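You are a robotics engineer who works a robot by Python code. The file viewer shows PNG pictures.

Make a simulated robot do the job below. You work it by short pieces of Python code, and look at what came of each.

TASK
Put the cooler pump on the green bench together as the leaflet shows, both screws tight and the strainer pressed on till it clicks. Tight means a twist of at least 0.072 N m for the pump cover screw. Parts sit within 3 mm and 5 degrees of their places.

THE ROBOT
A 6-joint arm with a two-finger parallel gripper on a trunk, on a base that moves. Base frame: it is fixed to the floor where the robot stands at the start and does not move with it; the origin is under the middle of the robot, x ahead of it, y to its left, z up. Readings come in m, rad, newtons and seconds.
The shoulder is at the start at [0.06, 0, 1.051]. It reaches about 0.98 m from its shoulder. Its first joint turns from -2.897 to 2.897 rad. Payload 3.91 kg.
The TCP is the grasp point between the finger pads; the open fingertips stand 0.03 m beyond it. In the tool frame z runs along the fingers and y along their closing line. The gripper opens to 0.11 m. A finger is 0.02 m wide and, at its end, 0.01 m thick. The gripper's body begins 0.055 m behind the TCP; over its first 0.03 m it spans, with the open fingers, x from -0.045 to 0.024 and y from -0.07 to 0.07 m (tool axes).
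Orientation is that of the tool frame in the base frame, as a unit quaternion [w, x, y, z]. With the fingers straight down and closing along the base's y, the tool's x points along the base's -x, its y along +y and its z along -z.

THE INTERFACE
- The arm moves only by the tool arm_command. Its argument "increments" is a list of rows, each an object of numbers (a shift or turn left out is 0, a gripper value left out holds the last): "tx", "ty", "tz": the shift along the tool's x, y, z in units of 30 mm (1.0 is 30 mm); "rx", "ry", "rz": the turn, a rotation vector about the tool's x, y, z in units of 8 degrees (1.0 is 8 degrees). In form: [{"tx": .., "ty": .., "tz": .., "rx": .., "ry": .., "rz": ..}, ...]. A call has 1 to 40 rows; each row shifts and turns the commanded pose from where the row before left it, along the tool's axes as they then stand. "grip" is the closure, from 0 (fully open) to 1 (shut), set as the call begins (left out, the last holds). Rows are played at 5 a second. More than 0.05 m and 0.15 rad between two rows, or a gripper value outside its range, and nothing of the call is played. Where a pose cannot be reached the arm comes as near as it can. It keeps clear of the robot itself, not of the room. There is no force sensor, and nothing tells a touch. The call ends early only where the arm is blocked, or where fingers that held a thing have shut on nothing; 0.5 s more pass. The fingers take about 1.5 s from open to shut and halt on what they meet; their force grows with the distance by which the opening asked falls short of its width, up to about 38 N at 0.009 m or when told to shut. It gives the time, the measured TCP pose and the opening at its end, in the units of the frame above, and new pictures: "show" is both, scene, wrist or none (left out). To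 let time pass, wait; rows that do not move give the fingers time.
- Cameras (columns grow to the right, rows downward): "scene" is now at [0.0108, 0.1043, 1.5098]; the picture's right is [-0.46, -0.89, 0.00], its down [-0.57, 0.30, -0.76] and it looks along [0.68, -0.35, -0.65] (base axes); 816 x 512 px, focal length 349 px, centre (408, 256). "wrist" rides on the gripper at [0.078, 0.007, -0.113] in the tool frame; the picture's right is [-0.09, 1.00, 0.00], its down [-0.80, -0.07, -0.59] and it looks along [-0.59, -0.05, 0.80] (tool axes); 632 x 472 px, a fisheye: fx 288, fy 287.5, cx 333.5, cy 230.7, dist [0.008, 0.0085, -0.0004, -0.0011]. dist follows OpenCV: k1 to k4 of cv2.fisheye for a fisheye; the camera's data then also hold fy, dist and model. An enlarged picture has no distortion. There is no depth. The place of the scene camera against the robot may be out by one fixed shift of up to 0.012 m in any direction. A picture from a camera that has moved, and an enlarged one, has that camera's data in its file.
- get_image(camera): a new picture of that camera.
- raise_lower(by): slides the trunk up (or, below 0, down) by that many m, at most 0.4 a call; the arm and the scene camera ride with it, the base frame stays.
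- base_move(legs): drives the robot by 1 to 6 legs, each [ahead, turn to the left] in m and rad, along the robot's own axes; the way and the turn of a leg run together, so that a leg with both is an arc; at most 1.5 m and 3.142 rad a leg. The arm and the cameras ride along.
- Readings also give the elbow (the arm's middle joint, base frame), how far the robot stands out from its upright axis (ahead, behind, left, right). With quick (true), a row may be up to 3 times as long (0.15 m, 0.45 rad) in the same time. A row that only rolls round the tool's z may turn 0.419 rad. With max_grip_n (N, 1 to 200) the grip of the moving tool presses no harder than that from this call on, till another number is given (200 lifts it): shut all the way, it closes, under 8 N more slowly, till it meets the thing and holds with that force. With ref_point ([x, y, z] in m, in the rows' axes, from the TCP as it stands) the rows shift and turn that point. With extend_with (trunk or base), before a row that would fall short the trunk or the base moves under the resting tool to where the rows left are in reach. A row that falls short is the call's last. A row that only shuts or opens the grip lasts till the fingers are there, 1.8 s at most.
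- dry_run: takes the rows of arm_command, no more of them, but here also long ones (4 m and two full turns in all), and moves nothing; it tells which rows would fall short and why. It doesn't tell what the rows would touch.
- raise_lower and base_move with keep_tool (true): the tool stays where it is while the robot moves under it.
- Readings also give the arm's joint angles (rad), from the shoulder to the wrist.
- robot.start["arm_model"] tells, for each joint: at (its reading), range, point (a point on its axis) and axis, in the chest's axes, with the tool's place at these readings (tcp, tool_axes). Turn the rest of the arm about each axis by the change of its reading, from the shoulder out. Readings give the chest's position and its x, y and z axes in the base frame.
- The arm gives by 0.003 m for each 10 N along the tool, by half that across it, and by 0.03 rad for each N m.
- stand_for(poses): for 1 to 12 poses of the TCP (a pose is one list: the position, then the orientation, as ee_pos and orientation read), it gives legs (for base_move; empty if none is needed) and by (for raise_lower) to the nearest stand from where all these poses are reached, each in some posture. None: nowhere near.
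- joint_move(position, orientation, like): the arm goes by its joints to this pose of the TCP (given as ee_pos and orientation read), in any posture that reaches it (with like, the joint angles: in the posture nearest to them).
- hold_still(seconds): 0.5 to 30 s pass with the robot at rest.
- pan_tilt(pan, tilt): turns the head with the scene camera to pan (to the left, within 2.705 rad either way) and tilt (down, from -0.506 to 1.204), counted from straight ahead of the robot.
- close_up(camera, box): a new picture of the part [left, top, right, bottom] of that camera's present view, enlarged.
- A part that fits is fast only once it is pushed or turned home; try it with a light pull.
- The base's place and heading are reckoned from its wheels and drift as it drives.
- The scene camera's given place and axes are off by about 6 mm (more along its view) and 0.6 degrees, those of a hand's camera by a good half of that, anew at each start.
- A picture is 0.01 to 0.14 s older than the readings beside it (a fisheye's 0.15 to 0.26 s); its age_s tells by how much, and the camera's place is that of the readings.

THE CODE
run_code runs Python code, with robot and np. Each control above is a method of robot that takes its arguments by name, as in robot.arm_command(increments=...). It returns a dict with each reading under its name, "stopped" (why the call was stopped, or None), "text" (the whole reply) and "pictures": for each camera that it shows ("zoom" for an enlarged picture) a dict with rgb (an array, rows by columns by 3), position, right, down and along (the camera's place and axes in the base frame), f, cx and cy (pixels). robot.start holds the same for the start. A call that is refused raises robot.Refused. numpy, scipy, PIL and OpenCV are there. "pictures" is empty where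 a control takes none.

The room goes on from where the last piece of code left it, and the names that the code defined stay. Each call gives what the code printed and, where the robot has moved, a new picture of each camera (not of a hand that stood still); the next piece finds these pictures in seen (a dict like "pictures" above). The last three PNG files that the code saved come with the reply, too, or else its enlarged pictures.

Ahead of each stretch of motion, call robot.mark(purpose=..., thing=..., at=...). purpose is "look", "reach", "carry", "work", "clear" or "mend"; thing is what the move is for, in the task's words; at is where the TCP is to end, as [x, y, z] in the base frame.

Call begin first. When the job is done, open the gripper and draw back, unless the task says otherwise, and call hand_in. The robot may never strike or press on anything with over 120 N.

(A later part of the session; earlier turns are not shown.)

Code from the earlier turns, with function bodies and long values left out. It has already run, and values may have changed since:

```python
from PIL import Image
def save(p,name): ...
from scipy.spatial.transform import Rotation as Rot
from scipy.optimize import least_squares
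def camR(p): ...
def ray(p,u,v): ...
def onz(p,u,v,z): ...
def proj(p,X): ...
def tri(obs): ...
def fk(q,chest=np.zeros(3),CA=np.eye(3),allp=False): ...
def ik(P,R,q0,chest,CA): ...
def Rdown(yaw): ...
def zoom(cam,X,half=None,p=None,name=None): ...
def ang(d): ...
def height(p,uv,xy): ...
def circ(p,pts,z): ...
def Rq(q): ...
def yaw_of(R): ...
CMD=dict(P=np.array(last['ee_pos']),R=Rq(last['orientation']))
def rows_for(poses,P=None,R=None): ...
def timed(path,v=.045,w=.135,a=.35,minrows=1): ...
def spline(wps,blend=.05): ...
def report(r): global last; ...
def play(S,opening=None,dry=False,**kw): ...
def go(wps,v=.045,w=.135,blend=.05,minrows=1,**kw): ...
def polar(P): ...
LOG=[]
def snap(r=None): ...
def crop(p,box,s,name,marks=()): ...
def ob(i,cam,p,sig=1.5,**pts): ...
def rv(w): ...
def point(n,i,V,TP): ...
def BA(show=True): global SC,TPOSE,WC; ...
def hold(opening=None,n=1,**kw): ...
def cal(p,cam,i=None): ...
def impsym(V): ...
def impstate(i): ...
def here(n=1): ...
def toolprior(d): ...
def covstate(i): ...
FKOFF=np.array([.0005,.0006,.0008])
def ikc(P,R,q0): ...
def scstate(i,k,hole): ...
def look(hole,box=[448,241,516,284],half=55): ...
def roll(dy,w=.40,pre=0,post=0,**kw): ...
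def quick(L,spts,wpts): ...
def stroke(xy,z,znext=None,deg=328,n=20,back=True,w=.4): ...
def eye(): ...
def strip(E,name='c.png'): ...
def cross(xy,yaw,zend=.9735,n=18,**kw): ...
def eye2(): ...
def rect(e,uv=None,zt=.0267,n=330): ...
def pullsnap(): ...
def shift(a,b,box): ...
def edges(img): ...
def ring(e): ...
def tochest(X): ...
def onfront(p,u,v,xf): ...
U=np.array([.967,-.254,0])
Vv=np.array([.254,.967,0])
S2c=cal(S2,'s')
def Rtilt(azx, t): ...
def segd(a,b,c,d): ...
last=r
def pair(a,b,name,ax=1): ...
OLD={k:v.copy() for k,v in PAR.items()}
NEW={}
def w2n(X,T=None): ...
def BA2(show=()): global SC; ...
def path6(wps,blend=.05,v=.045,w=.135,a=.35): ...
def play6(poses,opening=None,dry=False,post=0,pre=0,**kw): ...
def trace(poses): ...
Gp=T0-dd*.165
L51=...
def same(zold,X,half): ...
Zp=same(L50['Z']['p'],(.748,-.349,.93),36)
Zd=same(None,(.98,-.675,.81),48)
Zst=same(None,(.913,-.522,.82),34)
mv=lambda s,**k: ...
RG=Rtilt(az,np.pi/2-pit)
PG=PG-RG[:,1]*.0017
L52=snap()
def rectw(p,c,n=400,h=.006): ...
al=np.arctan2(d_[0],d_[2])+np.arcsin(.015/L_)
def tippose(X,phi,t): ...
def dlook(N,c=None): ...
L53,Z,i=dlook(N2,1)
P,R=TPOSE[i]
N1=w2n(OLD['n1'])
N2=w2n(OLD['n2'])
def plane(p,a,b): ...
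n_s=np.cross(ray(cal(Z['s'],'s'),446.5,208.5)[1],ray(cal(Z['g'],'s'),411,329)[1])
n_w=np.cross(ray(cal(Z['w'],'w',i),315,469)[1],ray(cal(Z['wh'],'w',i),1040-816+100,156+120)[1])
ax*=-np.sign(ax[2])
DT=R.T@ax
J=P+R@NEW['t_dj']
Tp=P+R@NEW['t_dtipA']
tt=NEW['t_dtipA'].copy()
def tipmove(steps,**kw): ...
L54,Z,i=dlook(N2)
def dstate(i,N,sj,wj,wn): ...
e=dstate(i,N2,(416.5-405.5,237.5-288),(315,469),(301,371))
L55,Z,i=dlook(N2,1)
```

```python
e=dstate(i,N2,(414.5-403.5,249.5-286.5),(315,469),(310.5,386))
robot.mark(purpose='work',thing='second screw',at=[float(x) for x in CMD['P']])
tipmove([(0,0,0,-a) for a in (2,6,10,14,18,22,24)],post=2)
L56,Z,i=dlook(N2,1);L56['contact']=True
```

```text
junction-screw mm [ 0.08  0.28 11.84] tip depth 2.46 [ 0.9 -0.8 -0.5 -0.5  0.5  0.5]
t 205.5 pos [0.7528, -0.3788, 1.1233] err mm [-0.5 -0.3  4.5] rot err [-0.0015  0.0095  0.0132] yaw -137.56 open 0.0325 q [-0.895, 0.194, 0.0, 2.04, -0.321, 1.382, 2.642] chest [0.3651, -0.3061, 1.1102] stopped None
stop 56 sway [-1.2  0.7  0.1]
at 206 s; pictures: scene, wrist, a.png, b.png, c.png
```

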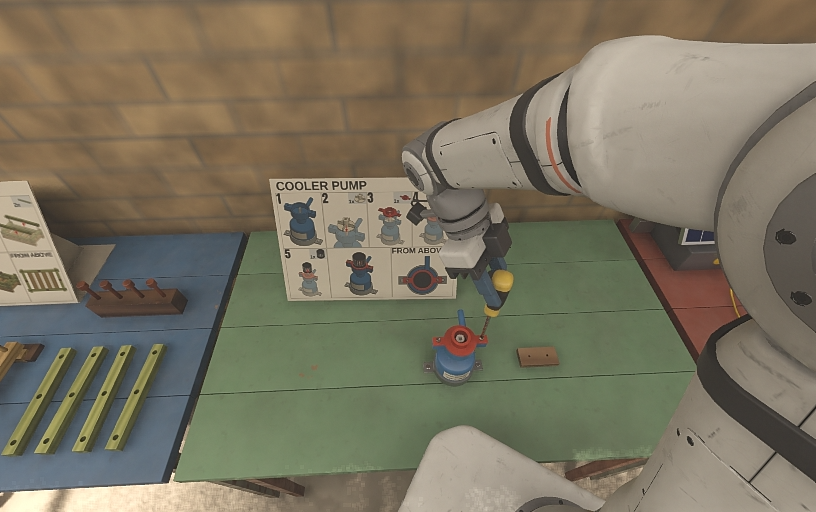

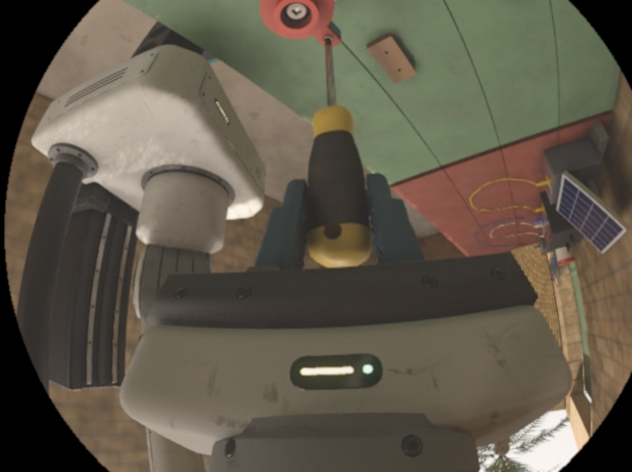

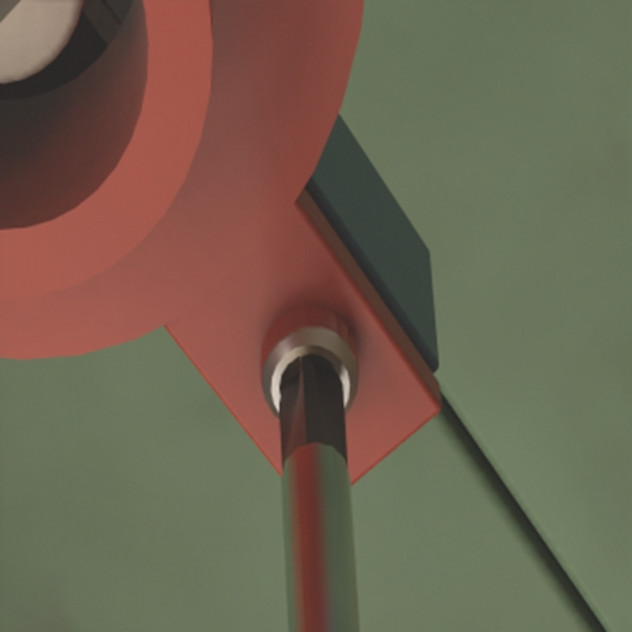

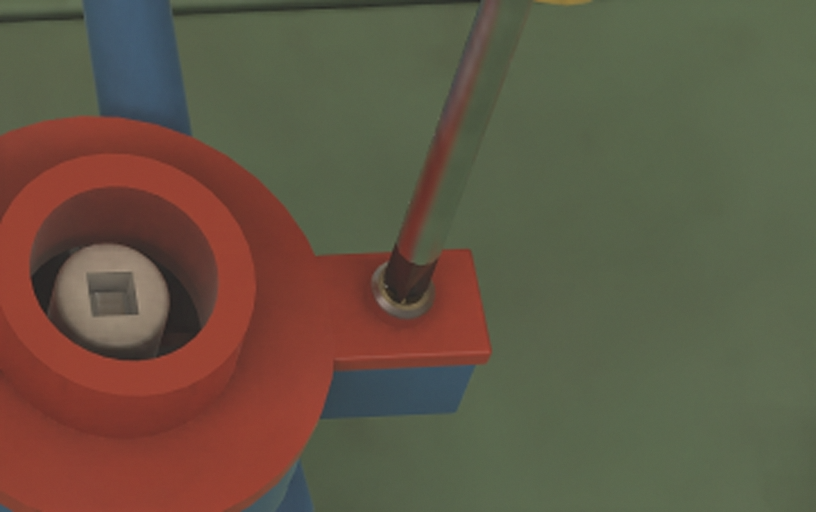

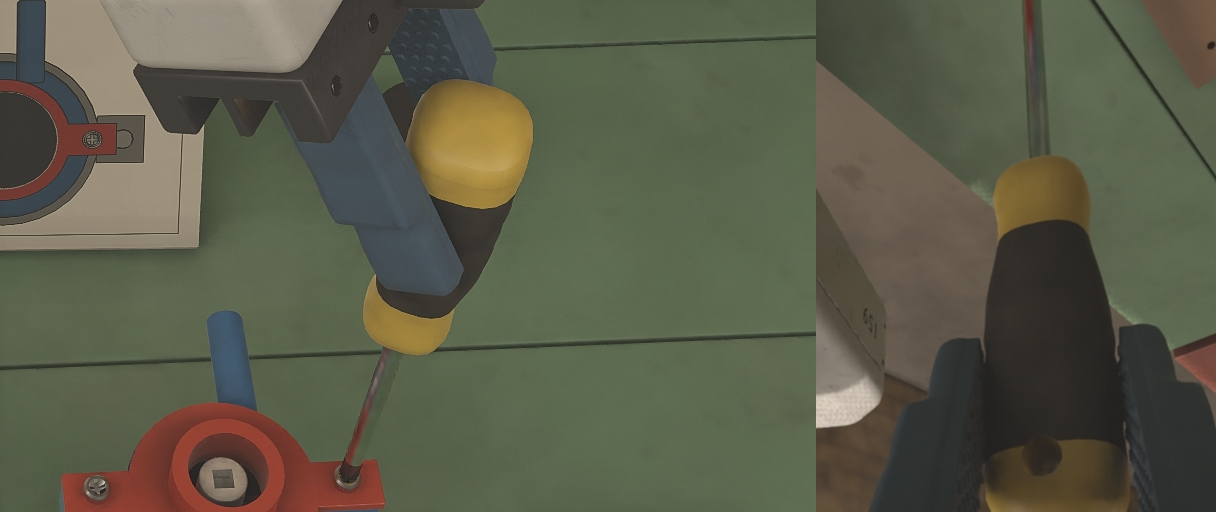

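```python
def big(p,box,s=6,g=.7): return np.clip(255*(np.array(Image.fromarray(np.asarray(p['rgb']).astype(np.uint8)).crop(box).resize(((box[2]-box[0])*s,(box[3]-box[1])*s),Image.BICUBIC))/255.)**g*1.15,0,255).astype(np.uint8)
Image.fromarray(np.hstack([big(L55['Z']['w'],(255,300,365,430),5),big(L56['Z']['w'],(255,300,365,430),5)])).save('a.png')
Image.fromarray(np.hstack([big(L55['Z']['s'],(360,245,450,335)),big(L56['Z']['s'],(360,245,450,335))])).save('b.png')
for d in (L53,L54,L55,L56):
    P,R=toolprior(dict(d,contact=True));q=np.array(d['r']['joint angles'])
    print(Rot.from_matrix(R@d['cmd']['R'].T).as_rotvec(),((q-ik(d['cmd']['P']+FKOFF,d['cmd']['R'],q,np.array(L53['r']['chest position']),np.array(L53['r']['chest axes']).T)[0])*1e3).round(1))
```

```text
[0.0023 0.0024 0.0003] [-0.2 -2.4  0.   3.3  2.6 -0.8 -3.8]
[ 0.0028  0.002  -0.0011] [-0.8 -0.7  0.   0.2  3.7  1.8 -2.8]
[-0.0035  0.0088 -0.0012] [ -4.1   1.8   0.  -14.    2.   21.3  -5.8]
[-0.001   0.0081  0.0121] [ -4.7  -2.4   0.   -8.6  -2.1  13.5 -12.6]
at 206 s; pictures: a.png, b.png
```

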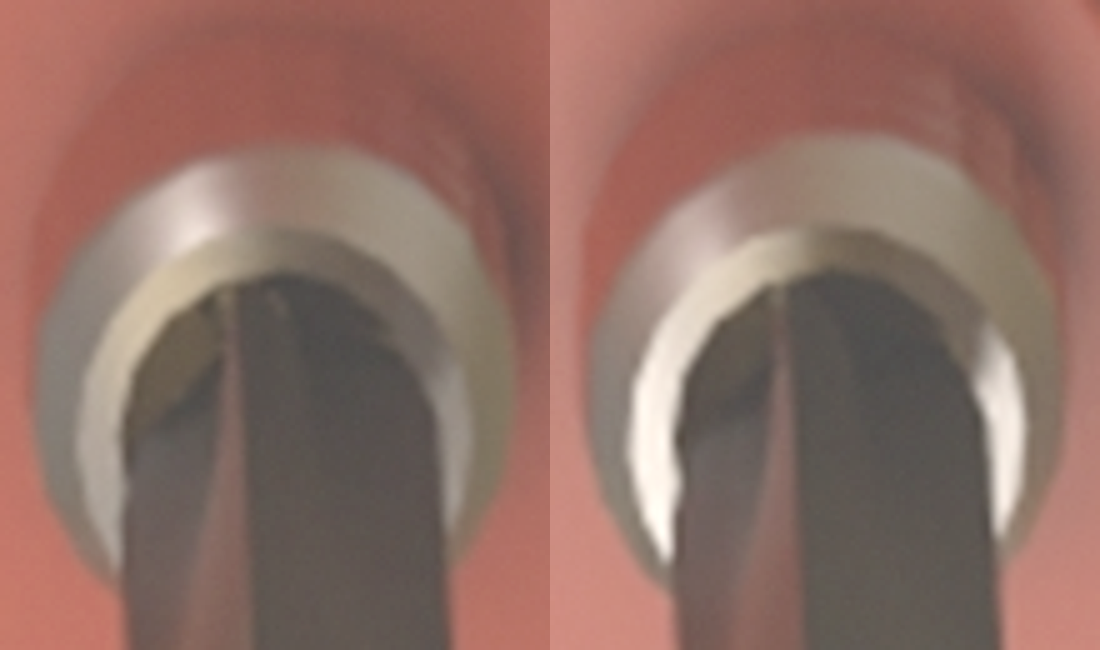

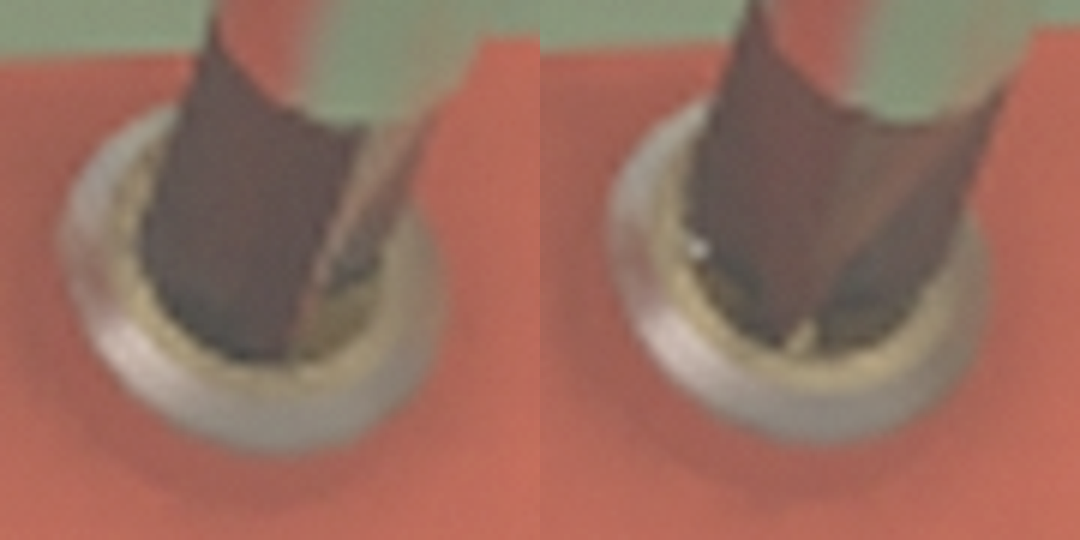

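```python
X=CMD['P']+CMD['R']@tt;Rn=CMD['R'];R1=rv([0,0,np.radians(24+7.5)])@Rn
tp=lambda X,R:(np.array(X)-R@tt,R)
off=np.r_[(X-N2)[:2],0];print(off)
poses=path6([tp(np.r_[X[:2],.949],Rn),tp(np.r_[X[:2],.975],rv([0,0,.05])@Rn),tp(np.r_[(N1+off)[:2],.975],R1),tp(N1+off+[0,0,.004],R1)],blend=.012,v=.022,w=.12,a=.3)
print(np.array([p+r@tt for p,r in poses]).round(3));d=play6(poses,dry=True);print(d);assert 'every row' in d[1]
robot.mark(purpose='carry',thing='screwdriver to the first screw',at=[float(x) for x in poses[-1][0]])
play6(poses,post=2)
L57,Z,i=dlook(N1)
Zp2=same(None,(.748,-.349,.93),36);ZP=cal(Zp2,'s')
Image.fromarray(np.hstack([rectw(cal(Zp,'s'),N2),rectw(ZP,N2)])).save('c.png')
```

```text
[0.0009 0.0005 0.    ]
[[ 0.744 -0.387  0.94 ]
 [ 0.744 -0.387  0.953]
 [ 0.745 -0.384  0.972]
 [ 0.748 -0.371  0.975]
 [ 0.753 -0.352  0.975]
 [ 0.758 -0.334  0.975]
 [ 0.762 -0.316  0.975]
 [ 0.764 -0.308  0.964]
 [ 0.764 -0.308  0.951]
 [ 0.764 -0.308  0.944]]
(10, 'every row is in reach')
t 208.0 pos [0.7671, -0.2944, 1.1307] err mm [-0.3  1.4  0.9] rot err [ 0.0032  0.0008 -0.0017] yaw -107.04 open 0.0325 q [-1.175, 0.168, 0.0, 2.051, -0.431, 1.316, 2.443] chest [0.3658, -0.3064, 1.1102] stopped None
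stop 57 sway [-0.3  0.3  0. ]
at 208 s; pictures: scene, wrist, a.png, b.png, c.png
```

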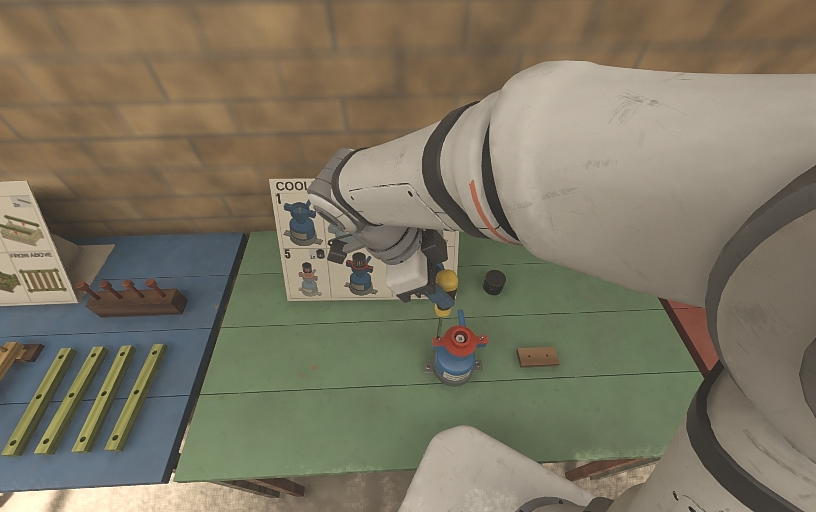

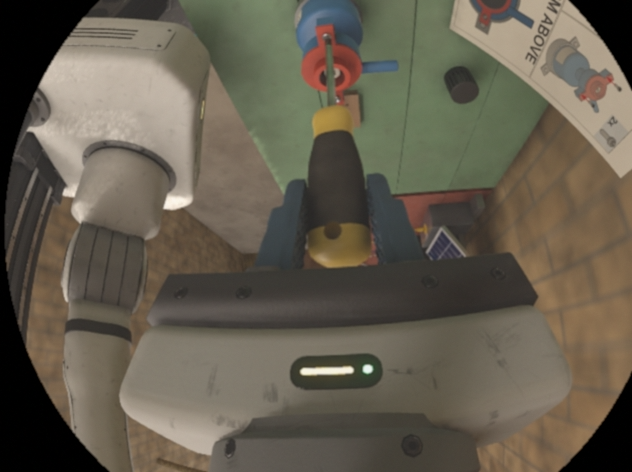

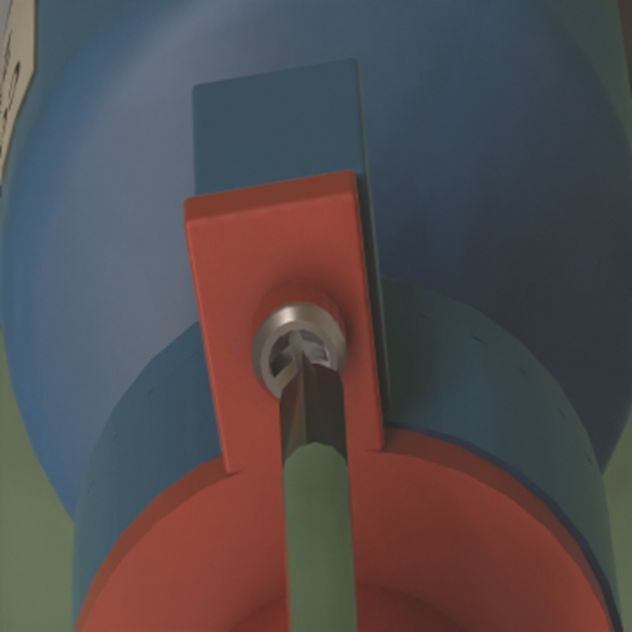

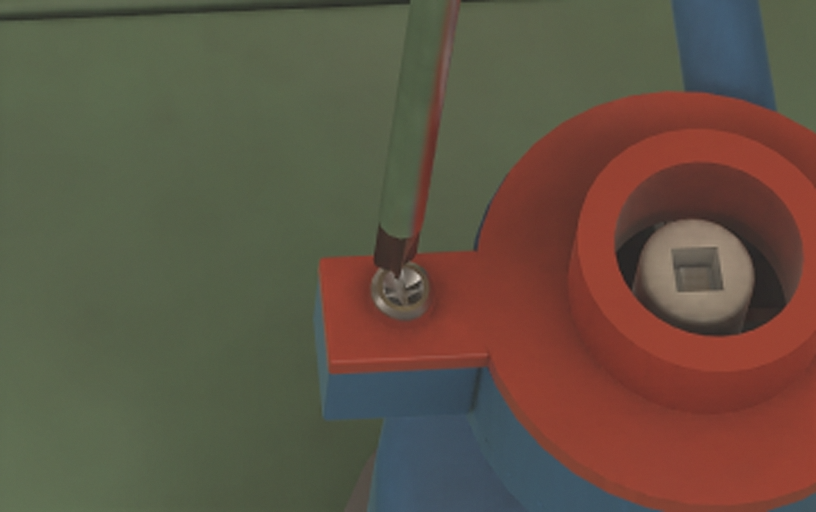

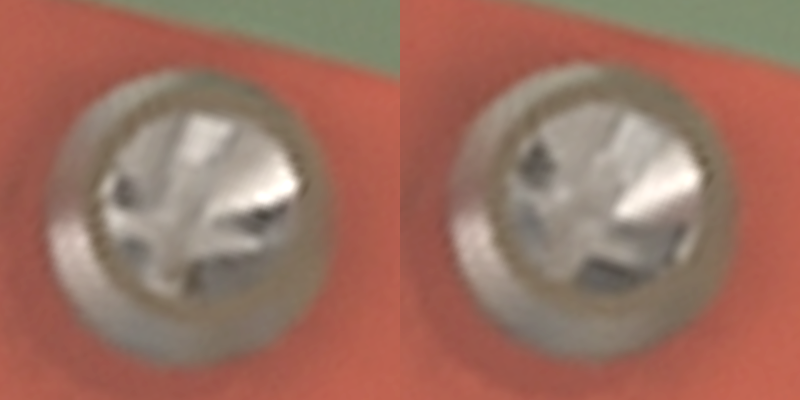

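```python
e=dstate(i,N1,(399.5-402.5,225.5-287),(315,469),(299.5,360))
dz=e[2]-14.6;ex,ey=-e[0]*.85,-e[1]*.85
assert abs(ex)<2.5 and abs(ey)<2.5
tipmove([(ex,ey,-1.2,0),(ex,ey,-dz,0),(ex,ey,-dz-2.5,0),(ex,ey,-dz-5,0),(ex,ey,-dz-7.5,0)],post=2)
L58,Z,i=dlook(N1);L58['contact']=True
```

```text
junction-screw mm [ 1.19  1.13 17.85] tip depth -3.55 [ 0.9 -1.1 -0.7 -0.5  0.7  0.5]
t 209.5 pos [0.7671, -0.2956, 1.1223] err mm [0.7 1.2 3.2] rot err [ 0.0032  0.0008 -0.0017] yaw -107.04 open 0.0326 q [-1.173, 0.175, 0.0, 2.063, -0.435, 1.297, 2.45] chest [0.3654, -0.3063, 1.1103] stopped None
stop 58 sway [-0.9  0.5  0.1]
at 210 s; pictures: scene, wrist, a.png, b.png
```

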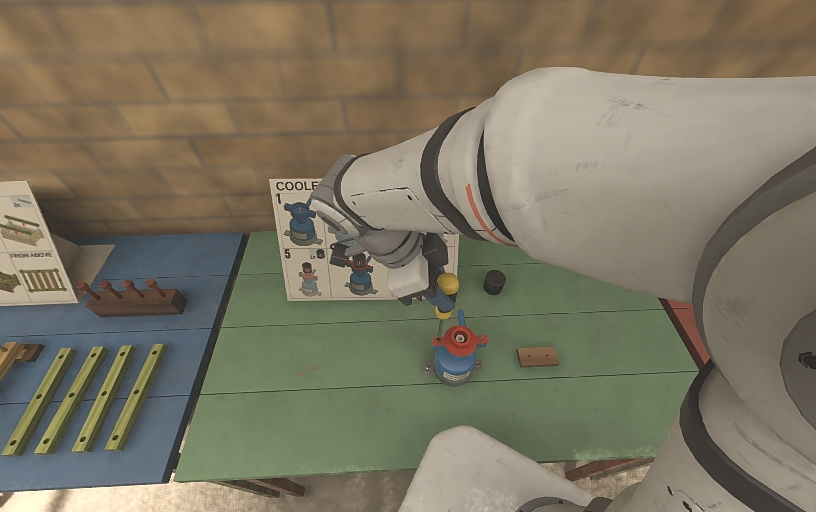

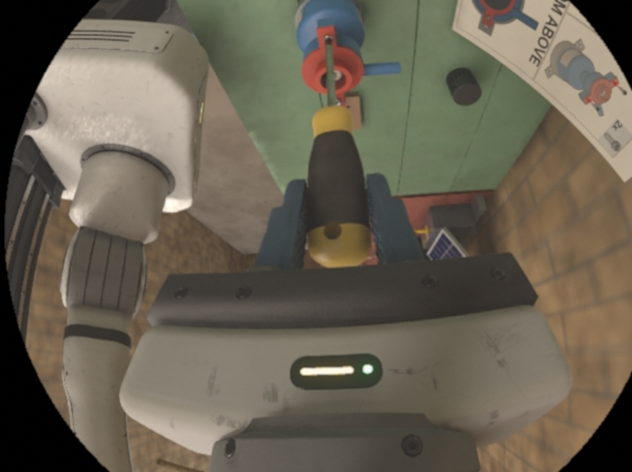

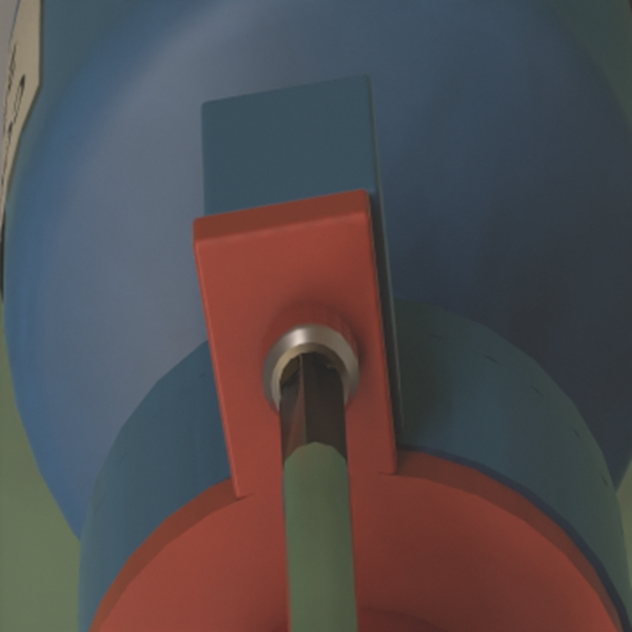

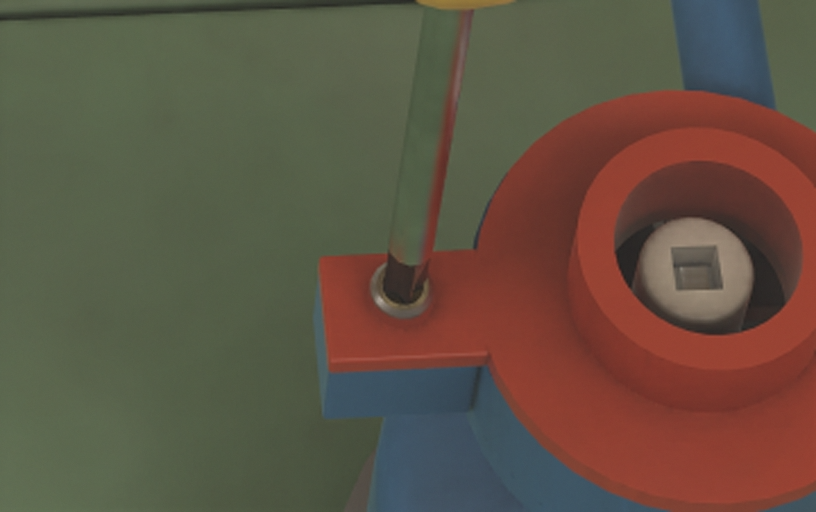

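```python
robot.mark(purpose='work',thing='first screw',at=[float(x) for x in CMD['P']])
tipmove([(0,0,-.7,-a) for a in (2,6,10,14,18,22,24)],post=2)
L59,Z,i=dlook(N1);L59['contact']=True
for d in (L57,L58,L59):
    P,R=toolprior(dict(d,contact=True));q=np.array(d['r']['joint angles'])
    print(Rot.from_matrix(R@d['cmd']['R'].T).as_rotvec(),((q-ik(d['cmd']['P']+FKOFF,d['cmd']['R'],q,np.array(L53['r']['chest position']),np.array(L53['r']['chest axes']).T)[0])*1e3).round(1))
```

```text
t 211.4 pos [0.7716, -0.2995, 1.1233] err mm [ 0.7 -0.4  4.9] rot err [0.0018 0.0038 0.0143] yaw -130.04 open 0.0325 q [-1.089, 0.248, 0.0, 1.963, -0.286, 1.417, 2.683] chest [0.3652, -0.3062, 1.1102] stopped None
stop 59 sway [-1.2  0.5  0.1]
[ 0.0045  0.0017 -0.002 ] [-2.8  2.1  0.  -3.7  5.   3.  -0.8]
[ 0.0029  0.0015 -0.0031] [-2.1 -3.   0.  -9.7  5.1 11.7 -6.2]
[0.0038 0.0038 0.0121] [ -2.7  -3.3   0.  -10.2   0.8  13.7 -15.1]
at 211 s; pictures: scene, wrist, a.png, b.png
```

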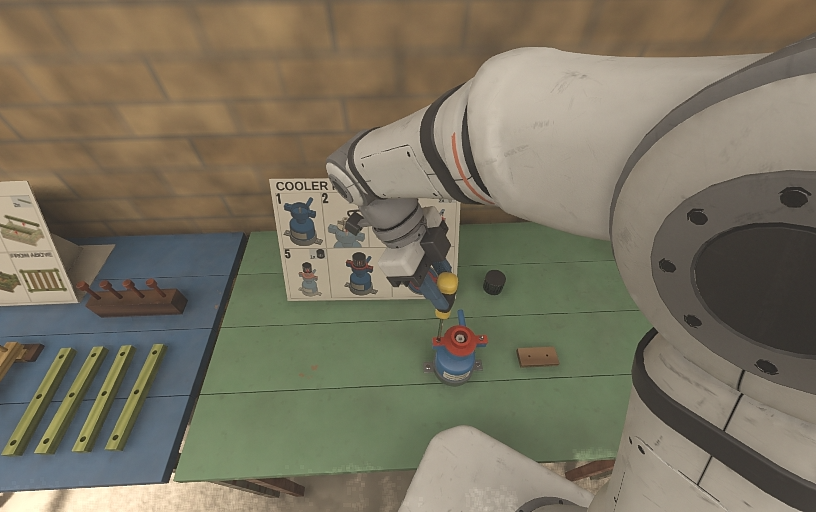

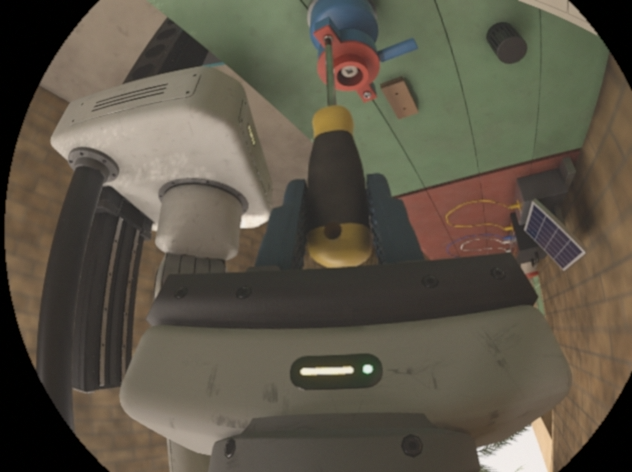

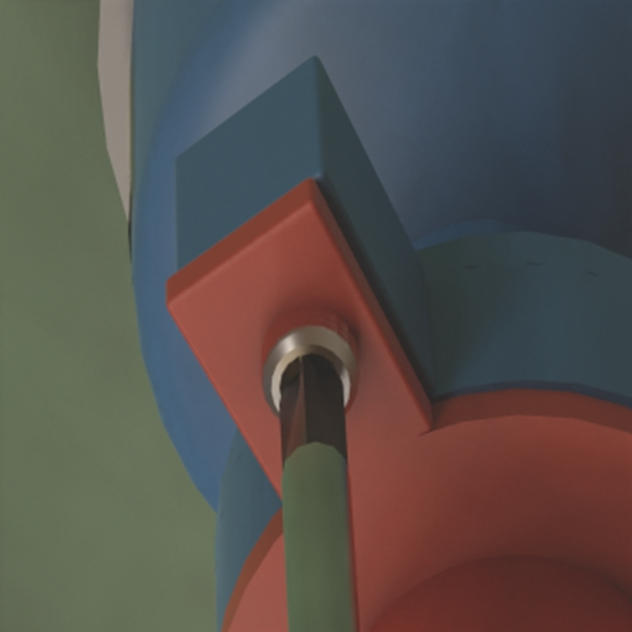

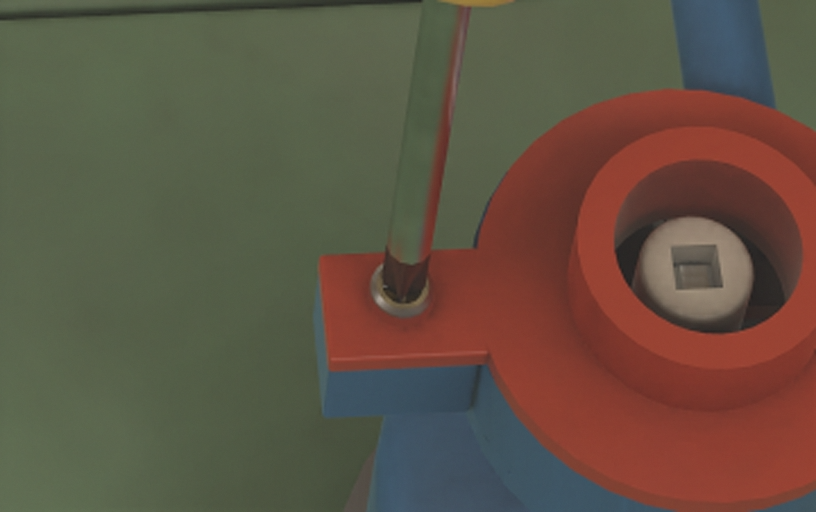

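```python
X=CMD['P']+CMD['R']@tt;Rn=CMD['R']
poses=path6([tp(np.r_[X[:2],.95],Rn),tp(np.r_[X[:2],1.0],Rn),tippose((.775,-.44,1.0),np.radians(56),np.radians(-22)),tippose((.87,-.565,.965),np.radians(62),np.radians(12)),(PG+[-.005,0,.09],RG),(PG+[0,0,.012],RG)],blend=.05,v=.04,w=.12,a=.25)
Q=trace(poses);print(np.c_[Q[:,[0,1,3,4,5,6]].round(2),np.array([p+r@tt for p,r in poses]).round(3)]);d=play6(poses,dry=True);print(d);assert 'every row' in d[1]
robot.mark(purpose='carry',thing='screwdriver back to its place',at=[float(x) for x in PG])
play6(poses+[(PG+[0,0,z],RG) for z in (.006,.002,.0)],post=1)
L60=snap();Z=L60['Z']
Z['s']=zoom('scene',Gp+[.01,.02,.015],half=68,p=L52['S'],name='a.png')
Zp3=same(None,(.748,-.349,.93),36);ZP=cal(Zp3,'s');save(Zp3,'b.png')
Image.fromarray(np.hstack([rectw(cal(Zp,'s'),N1),rectw(ZP,N1),rectw(ZP,N2)])).save('c.png')
```

```text
[[-1.09   0.24   1.96  -0.29   1.43   2.69   0.763 -0.309  0.943]
 [-1.09   0.22   1.93  -0.28   1.48   2.68   0.763 -0.309  0.962]
 [-1.07   0.18   1.9   -0.29   1.54   2.65   0.763 -0.315  0.99 ]
 [-0.99   0.13   1.93  -0.31   1.5    2.54   0.767 -0.345  0.999]
 [-0.89   0.09   1.96  -0.34   1.43   2.42   0.77  -0.378  0.999]
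 [-0.79   0.06   1.99  -0.35   1.36   2.3    0.773 -0.411  0.999]
 [-0.68   0.06   1.99  -0.35   1.29   2.18   0.779 -0.443  0.995]
 [-0.55   0.07   1.99  -0.28   1.19   2.01   0.794 -0.462  0.989]
 [-0.42   0.11   1.96  -0.19   1.12   1.84   0.811 -0.482  0.981]
 [-0.31   0.16   1.92  -0.09   1.07   1.67   0.827 -0.503  0.974]
 [-0.21   0.23   1.87   0.03   1.05   1.49   0.843 -0.524  0.97 ]
 [-0.12   0.32   1.79   0.14   1.06   1.33   0.858 -0.545  0.966]
 [-0.05   0.42   1.71   0.25   1.09   1.19   0.878 -0.559  0.958]
 [-0.01   0.53   1.63   0.37   1.13   1.08   0.902 -0.561  0.948]
 [ 0.01   0.64   1.54   0.48   1.17   1.     0.927 -0.56   0.935]
 [ 0.03   0.76   1.44   0.57   1.23   0.93   0.952 -0.561  0.924]
 [ 0.05   0.89   1.32   0.66   1.31   0.88   0.975 -0.563  0.914]
 [ 0.06   1.03   1.17   0.74   1.4    0.85   0.997 -0.567  0.905]
 [ 0.07   1.16   1.03   0.82   1.5    0.84   1.011 -0.57   0.903]
 [ 0.07   1.27   0.91   0.84   1.53   0.85   1.023 -0.575  0.875]
 [ 0.07   1.33   0.85   0.84   1.52   0.84   1.026 -0.576  0.846]
 [ 0.06   1.38   0.81   0.84   1.51   0.84   1.028 -0.576  0.827]
 [ 0.06   1.4    0.79   0.84   1.51   0.84   1.028 -0.576  0.817]]
(23, 'every row is in reach')
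t 217.0 pos [0.9514, -0.7431, 0.8292] err mm [0.5 0.4 0.9] rot err [0.0024 0.0001 0.0006] yaw -114.76 open 0.0322 q [0.065, 1.421, 0.0, 0.778, 0.845, 1.511, 0.831] chest [0.3658, -0.3064, 1.1103] stopped None
at 217 s; pictures: scene, wrist, a.png, b.png, c.png
```

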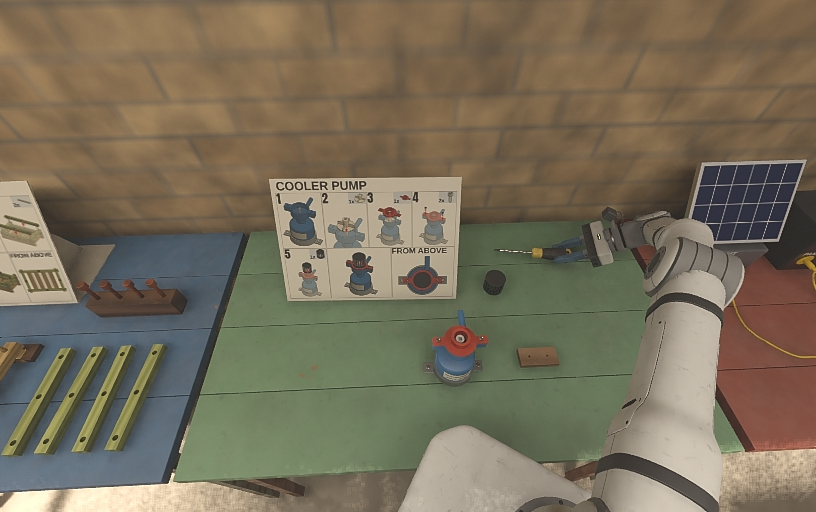

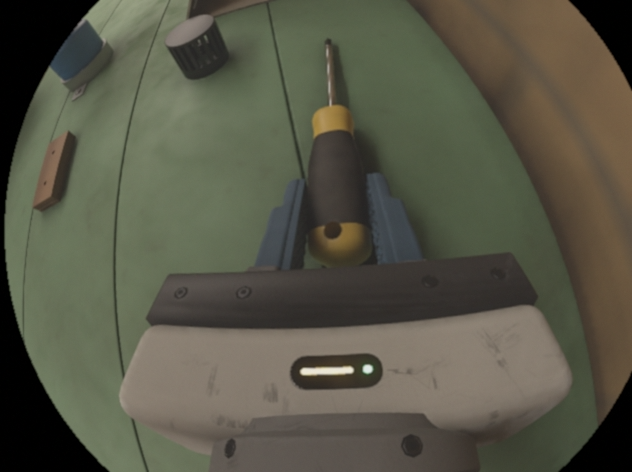

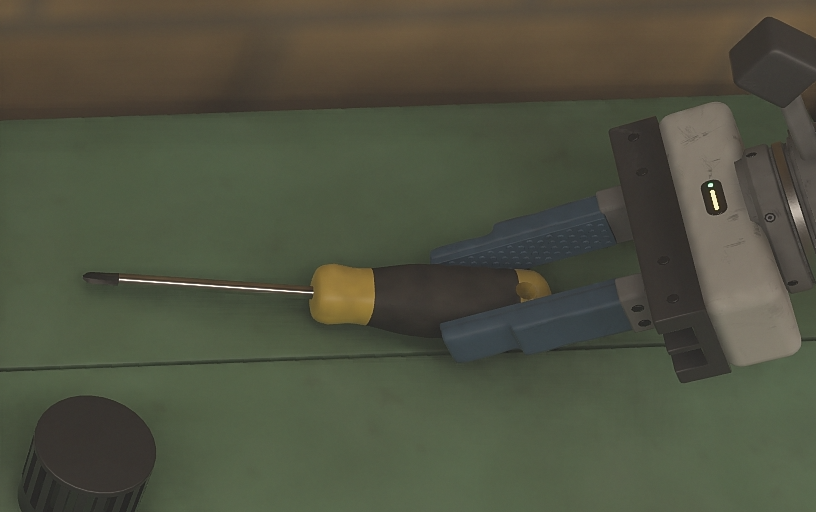

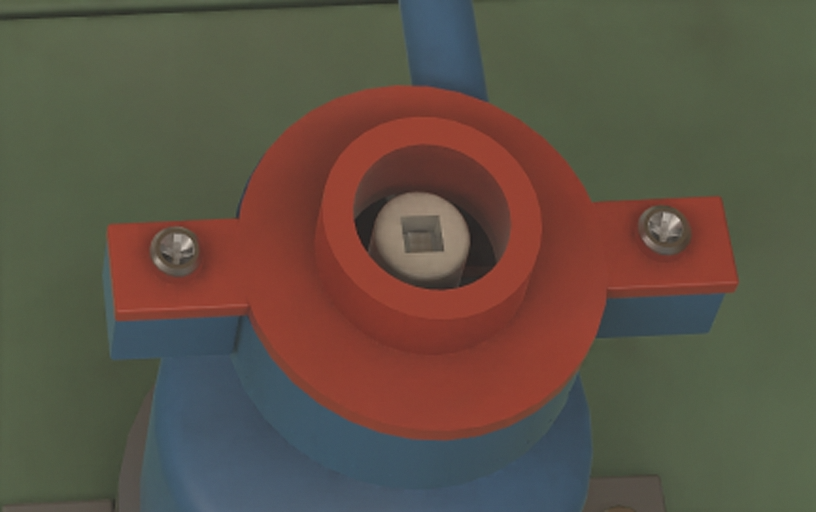

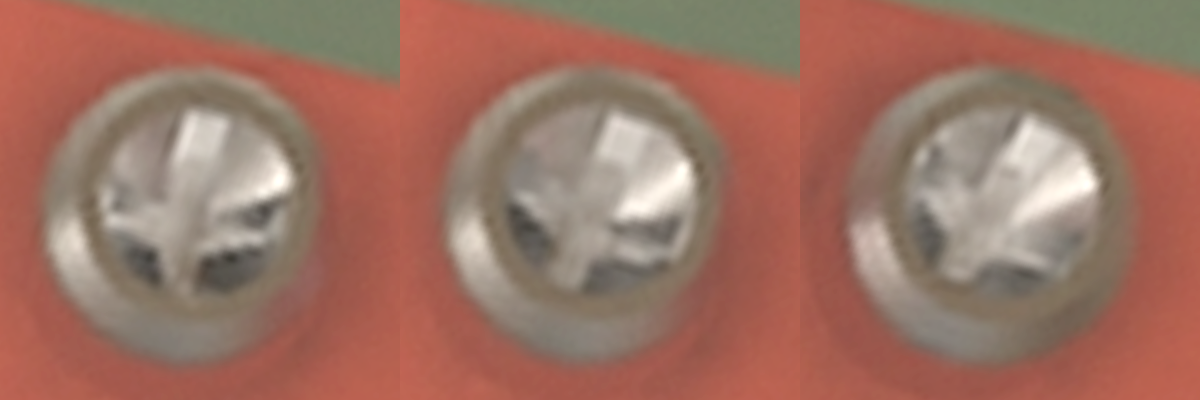

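```python
p=cal(Zst,'s');c=circ(p,[(289,310),(305,358),(350,396),(420,410),(475,397),(507,368)],.801);print(c,height(p,(442.5,200),c[0]))
ST=c[0].copy();yS=np.radians(-70);RS=Rdown(yS)
robot.mark(purpose='clear',thing='screwdriver',at=[float(x) for x in PG+[0,0,.04]])
play6(path6([(PG+[0,0,.04],RG)],v=.02),opening=.05,pre=3)
robot.mark(purpose='reach',thing='strainer',at=[ST[0],ST[1],.85])
poses=path6([(PG+[-.005,.01,.09],RG),((ST[0],ST[1]-.03,.96),Rdown(yS-.08)),((ST[0],ST[1],.895),RS)],blend=.04,v=.04,w=.13)
print(np.array([p+r@[0,0,.03] for p,r in poses]).round(3));d=play6(poses,dry=True);print(d);assert 'every row' in d[1]
play6(poses,opening=.072,post=2);CMD['yaw']=yS
L61=snap();Z=L61['Z'];i=len(LOG)-1
Z['w']=zoom('wrist',ST+[0,0,.04],half=80,p=L61['W'],name='a.png')
Z['s']=zoom('scene',ST+[-.003,-.004,.085],half=60,p=L61['S'],name='b.png')
Z['d']=zoom('scene',Gp+[.01,.02,.015],half=68,p=L52['S'],name='c.png')
```

```text
(array([ 0.9178, -0.5206,  0.801 ]), np.float64(0.02432), np.float64(0.00032)) (np.float64(0.8448756844098304), np.float64(0.00041911593943022845))
t 219.4 pos [0.9512, -0.7436, 0.868] err mm [ 0.3 -0.1 -0.3] rot err [-0.0038  0.0047  0.0009] yaw -114.87 open 0.0503 q [0.063, 1.335, 0.0, 0.845, 0.84, 1.517, 0.845] chest [0.3667, -0.3074, 1.1095] stopped None
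[[ 0.96  -0.719  0.864]
 [ 0.957 -0.711  0.888]
 [ 0.953 -0.693  0.902]
 [ 0.949 -0.683  0.904]
 [ 0.945 -0.667  0.907]
 [ 0.941 -0.65   0.909]
 [ 0.936 -0.633  0.912]
 [ 0.932 -0.617  0.915]
 [ 0.929 -0.6    0.918]
 [ 0.925 -0.584  0.922]
 [ 0.922 -0.571  0.923]
 [ 0.92  -0.563  0.922]
 [ 0.918 -0.537  0.901]
 [ 0.918 -0.526  0.877]
 [ 0.918 -0.521  0.865]]
(15, 'every row is in reach')
t 223.0 pos [0.9172, -0.5213, 0.8954] err mm [-0.6 -0.7  0.4] rot err [-0.0021  0.0039 -0.0037] yaw -70.21 open 0.0722 q [-0.471, 0.731, 0.0, 1.803, -0.005, 0.609, 0.908] chest [0.3665, -0.3073, 1.1095] stopped None
at 223 s; pictures: scene, wrist, a.png, b.png, c.png
```

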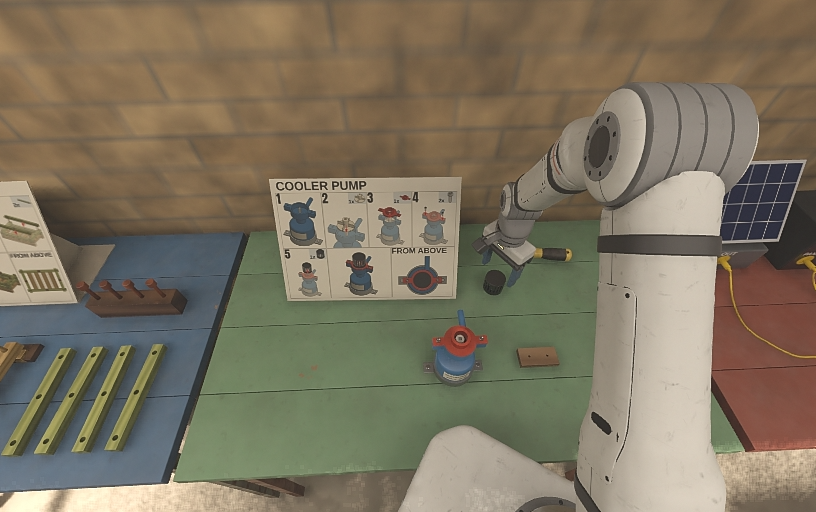

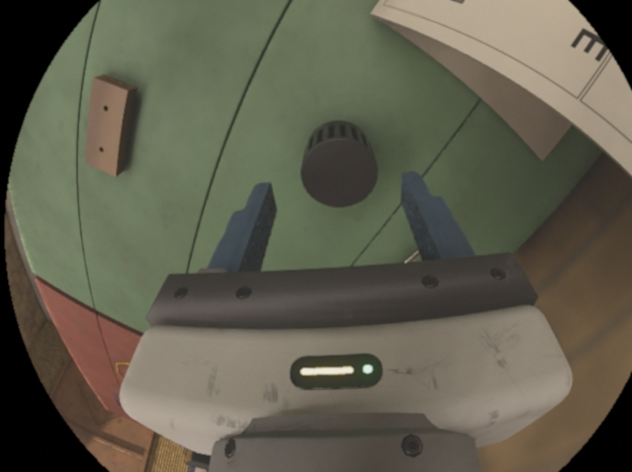

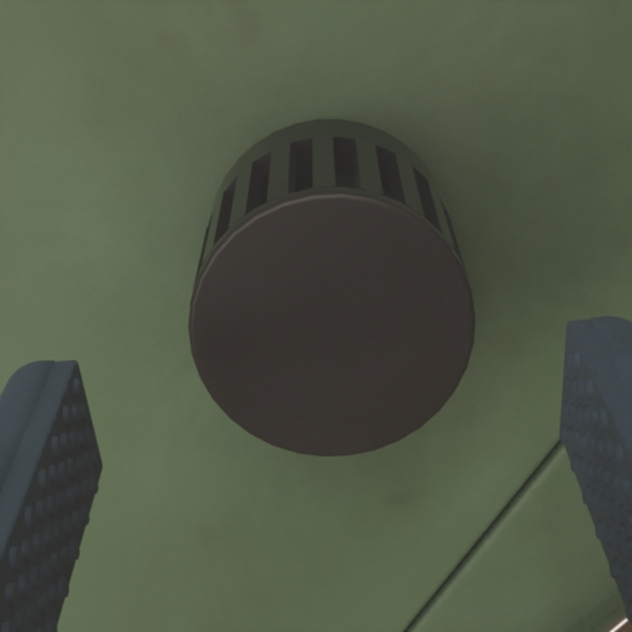

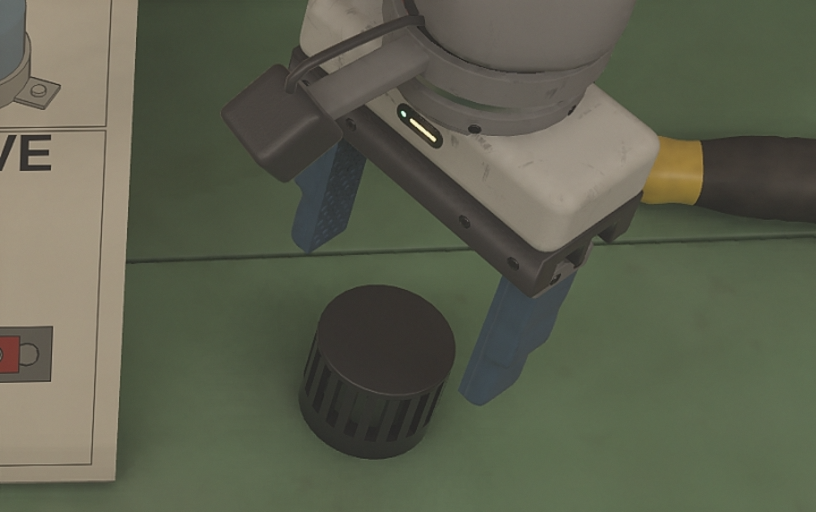

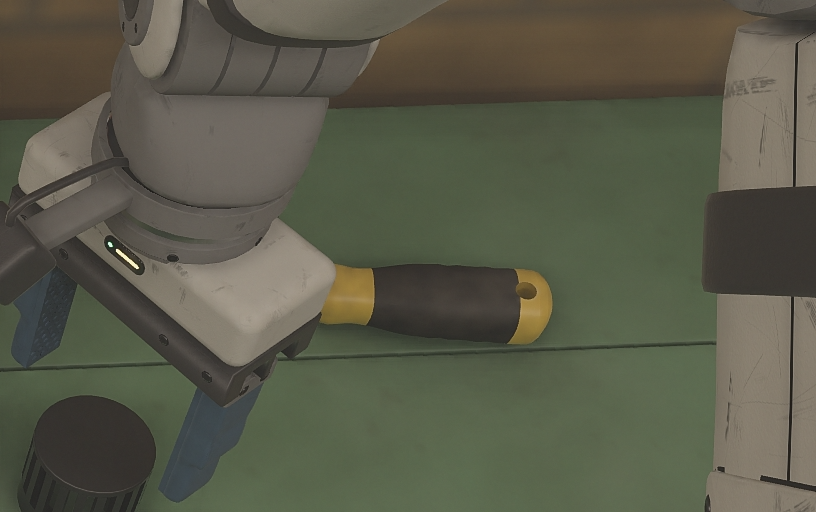

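```python
Sc=cal(L61['S'],'s')
tr=tri([(S2c,489,121),(Sc,461,177)]);br=tri([(S2c,481,245),(Sc,456,298)]);print(tr,br)
tr,br=tr[0],br[0];print('u,v',tr@U,tr@Vv,br@U,br@Vv)
for z in (.895,.848):
    C=np.array([np.r_[ST[:2],z]+RS@(WC[0]+[a,b,c]) for a in (-.02,.035) for b in (-.022,.022) for c in (-.04,.015)]);print(z,min(np.interp(c[2],[br[2],tr[2]],[br@U,tr@U])-c@U for c in C))
ob(i,'s',Z['s'],t_2=(351,124),t_3=(464,221.5),t_led=(402.5,113.5))
BA2([]);P,R=TPOSE[i]
pw=cal(Z['w'],'w');pts=[(189,322),(232,230),(332,192),(432,228),(475,320),(432,415),(332,456),(232,418)]
for zt in (.049,.051,.053): print(circ(pw,pts,zt))
ps=cal(Z['s'],'s');c=circ(ps,[(317,330),(335,298),(378,285),(430,303),(455,346),(440,382),(395,396),(340,375)],.8445);print(c,R.T@(c[0]-P),P-CMD['P'])
```

```text
(array([ 1.0605, -0.4588,  1.0615]), [0.0003, 0.0003]) (array([ 0.9177, -0.4209,  0.7967]), [0.0002, 0.0002])
u,v 1.1420264308944565 -0.17424683995217924 0.9943724682328939 -0.17393427933301767
0.895 0.0972604030409514
0.848 0.07105231939480672
rms 0.55 big []
(array([0.0013, 0.0016, 0.049 ]), np.float64(0.02417), np.float64(0.0001))
(array([0.0003, 0.0015, 0.051 ]), np.float64(0.02447), np.float64(0.0001))
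(array([-0.0006,  0.0015,  0.053 ]), np.float64(0.02477), np.float64(0.0001))
(array([ 0.9179, -0.5208,  0.8445]), np.float64(0.02468), np.float64(0.00014)) [0.     0.0013 0.0507] [-0.0009 -0.0006  0.0002]
at 223 s; pictures: none, as the robot has not moved
```

```python
ZP=cal(Zp3,'s');c0=circ(ZP,[(420,86),(300,123),(245,200),(530,118),(590,195),(580,365),(500,421),(430,431),(330,401),(265,340)],.9364);print(c0);zs_=height(ZP,(432,217.5),c0[0]);print(zs_)
SPG=np.r_[c0[0][:2],zs_[0]];print(SPG,w2n(OLD['hubS']))
xy=CMD['P'][:2]+(RS@[.0004,.0013,0])[:2]
go([(*xy,.875,yS),(*xy,.848,yS)],v=.02)
hold(0.,max_grip_n=200);assert .044<last['opening']<.05
Zg=robot.close_up(camera='wrist',box=[247,120,427,255])['pictures']['zoom']
robot.mark(purpose='carry',thing='strainer',at=[SPG[0],SPG[1],.984])
S=timed(spline([(*xy,.93,yS),(.82,-.42,1.04,yS),(SPG[0],SPG[1],1.045,yS),(SPG[0],SPG[1],1.007,yS)],.05),v=.04)
play(np.vstack([S,S[-1:],S[-1:]]))
def slook():
    L=snap();Z=L['Z']
    Z['w']=robot.close_up(camera='wrist',box=[247,100,427,235])['pictures']['zoom'];save(Z['w'],'a.png')
    Z['s']=robot.close_up(camera='scene',box=[412,297,508,357])['pictures']['zoom'];save(Z['s'],'b.png')
    print('stop',len(LOG)-1,'sway',(L['S']['position']-L51['S']['position'])*1e3);return L,Z,len(LOG)-1
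L62,Z,i=slook();save(Zg,'c.png')
```

```text
(array([ 0.7524, -0.3483,  0.9364]), np.float64(0.03113), np.float64(0.00045))
(np.float64(0.9497666715171917), np.float64(0.0002735680791893108))
[ 0.7524 -0.3483  0.9498] [ 0.7534 -0.3476  0.9423]
t 224.5 pos [0.9179, -0.5203, 0.8488] err mm [-1.  -0.6  0.8] rot err [-0.0021  0.0039 -0.0053] yaw -70.3 open 0.0722 q [-0.471, 0.824, 0.0, 1.789, -0.005, 0.531, 0.909] chest [0.3665, -0.3072, 1.1095] stopped None
t 225.9 pos [0.9175, -0.5208, 0.8489] err mm [-1.4 -1.1  0.9] rot err [-0.0005  0.0028 -0.0009] yaw -70.05 open 0.0485 q [-0.471, 0.822, 0.0, 1.791, -0.003, 0.531, 0.902] chest [0.3666, -0.3072, 1.1095] stopped None
t 228.8 pos [0.7528, -0.346, 1.0042] err mm [ 0.4  2.3 -2.8] rot err [-0.001   0.0056 -0.0009] yaw -70.05 open 0.0485 q [-0.806, 0.18, 0.0, 2.374, -0.002, 0.59, 1.236] chest [0.3665, -0.3071, 1.1095] stopped None
stop 62 sway [-0.1  0.4 -0.1]
at 229 s; pictures: scene, wrist, a.png, b.png, c.png
```

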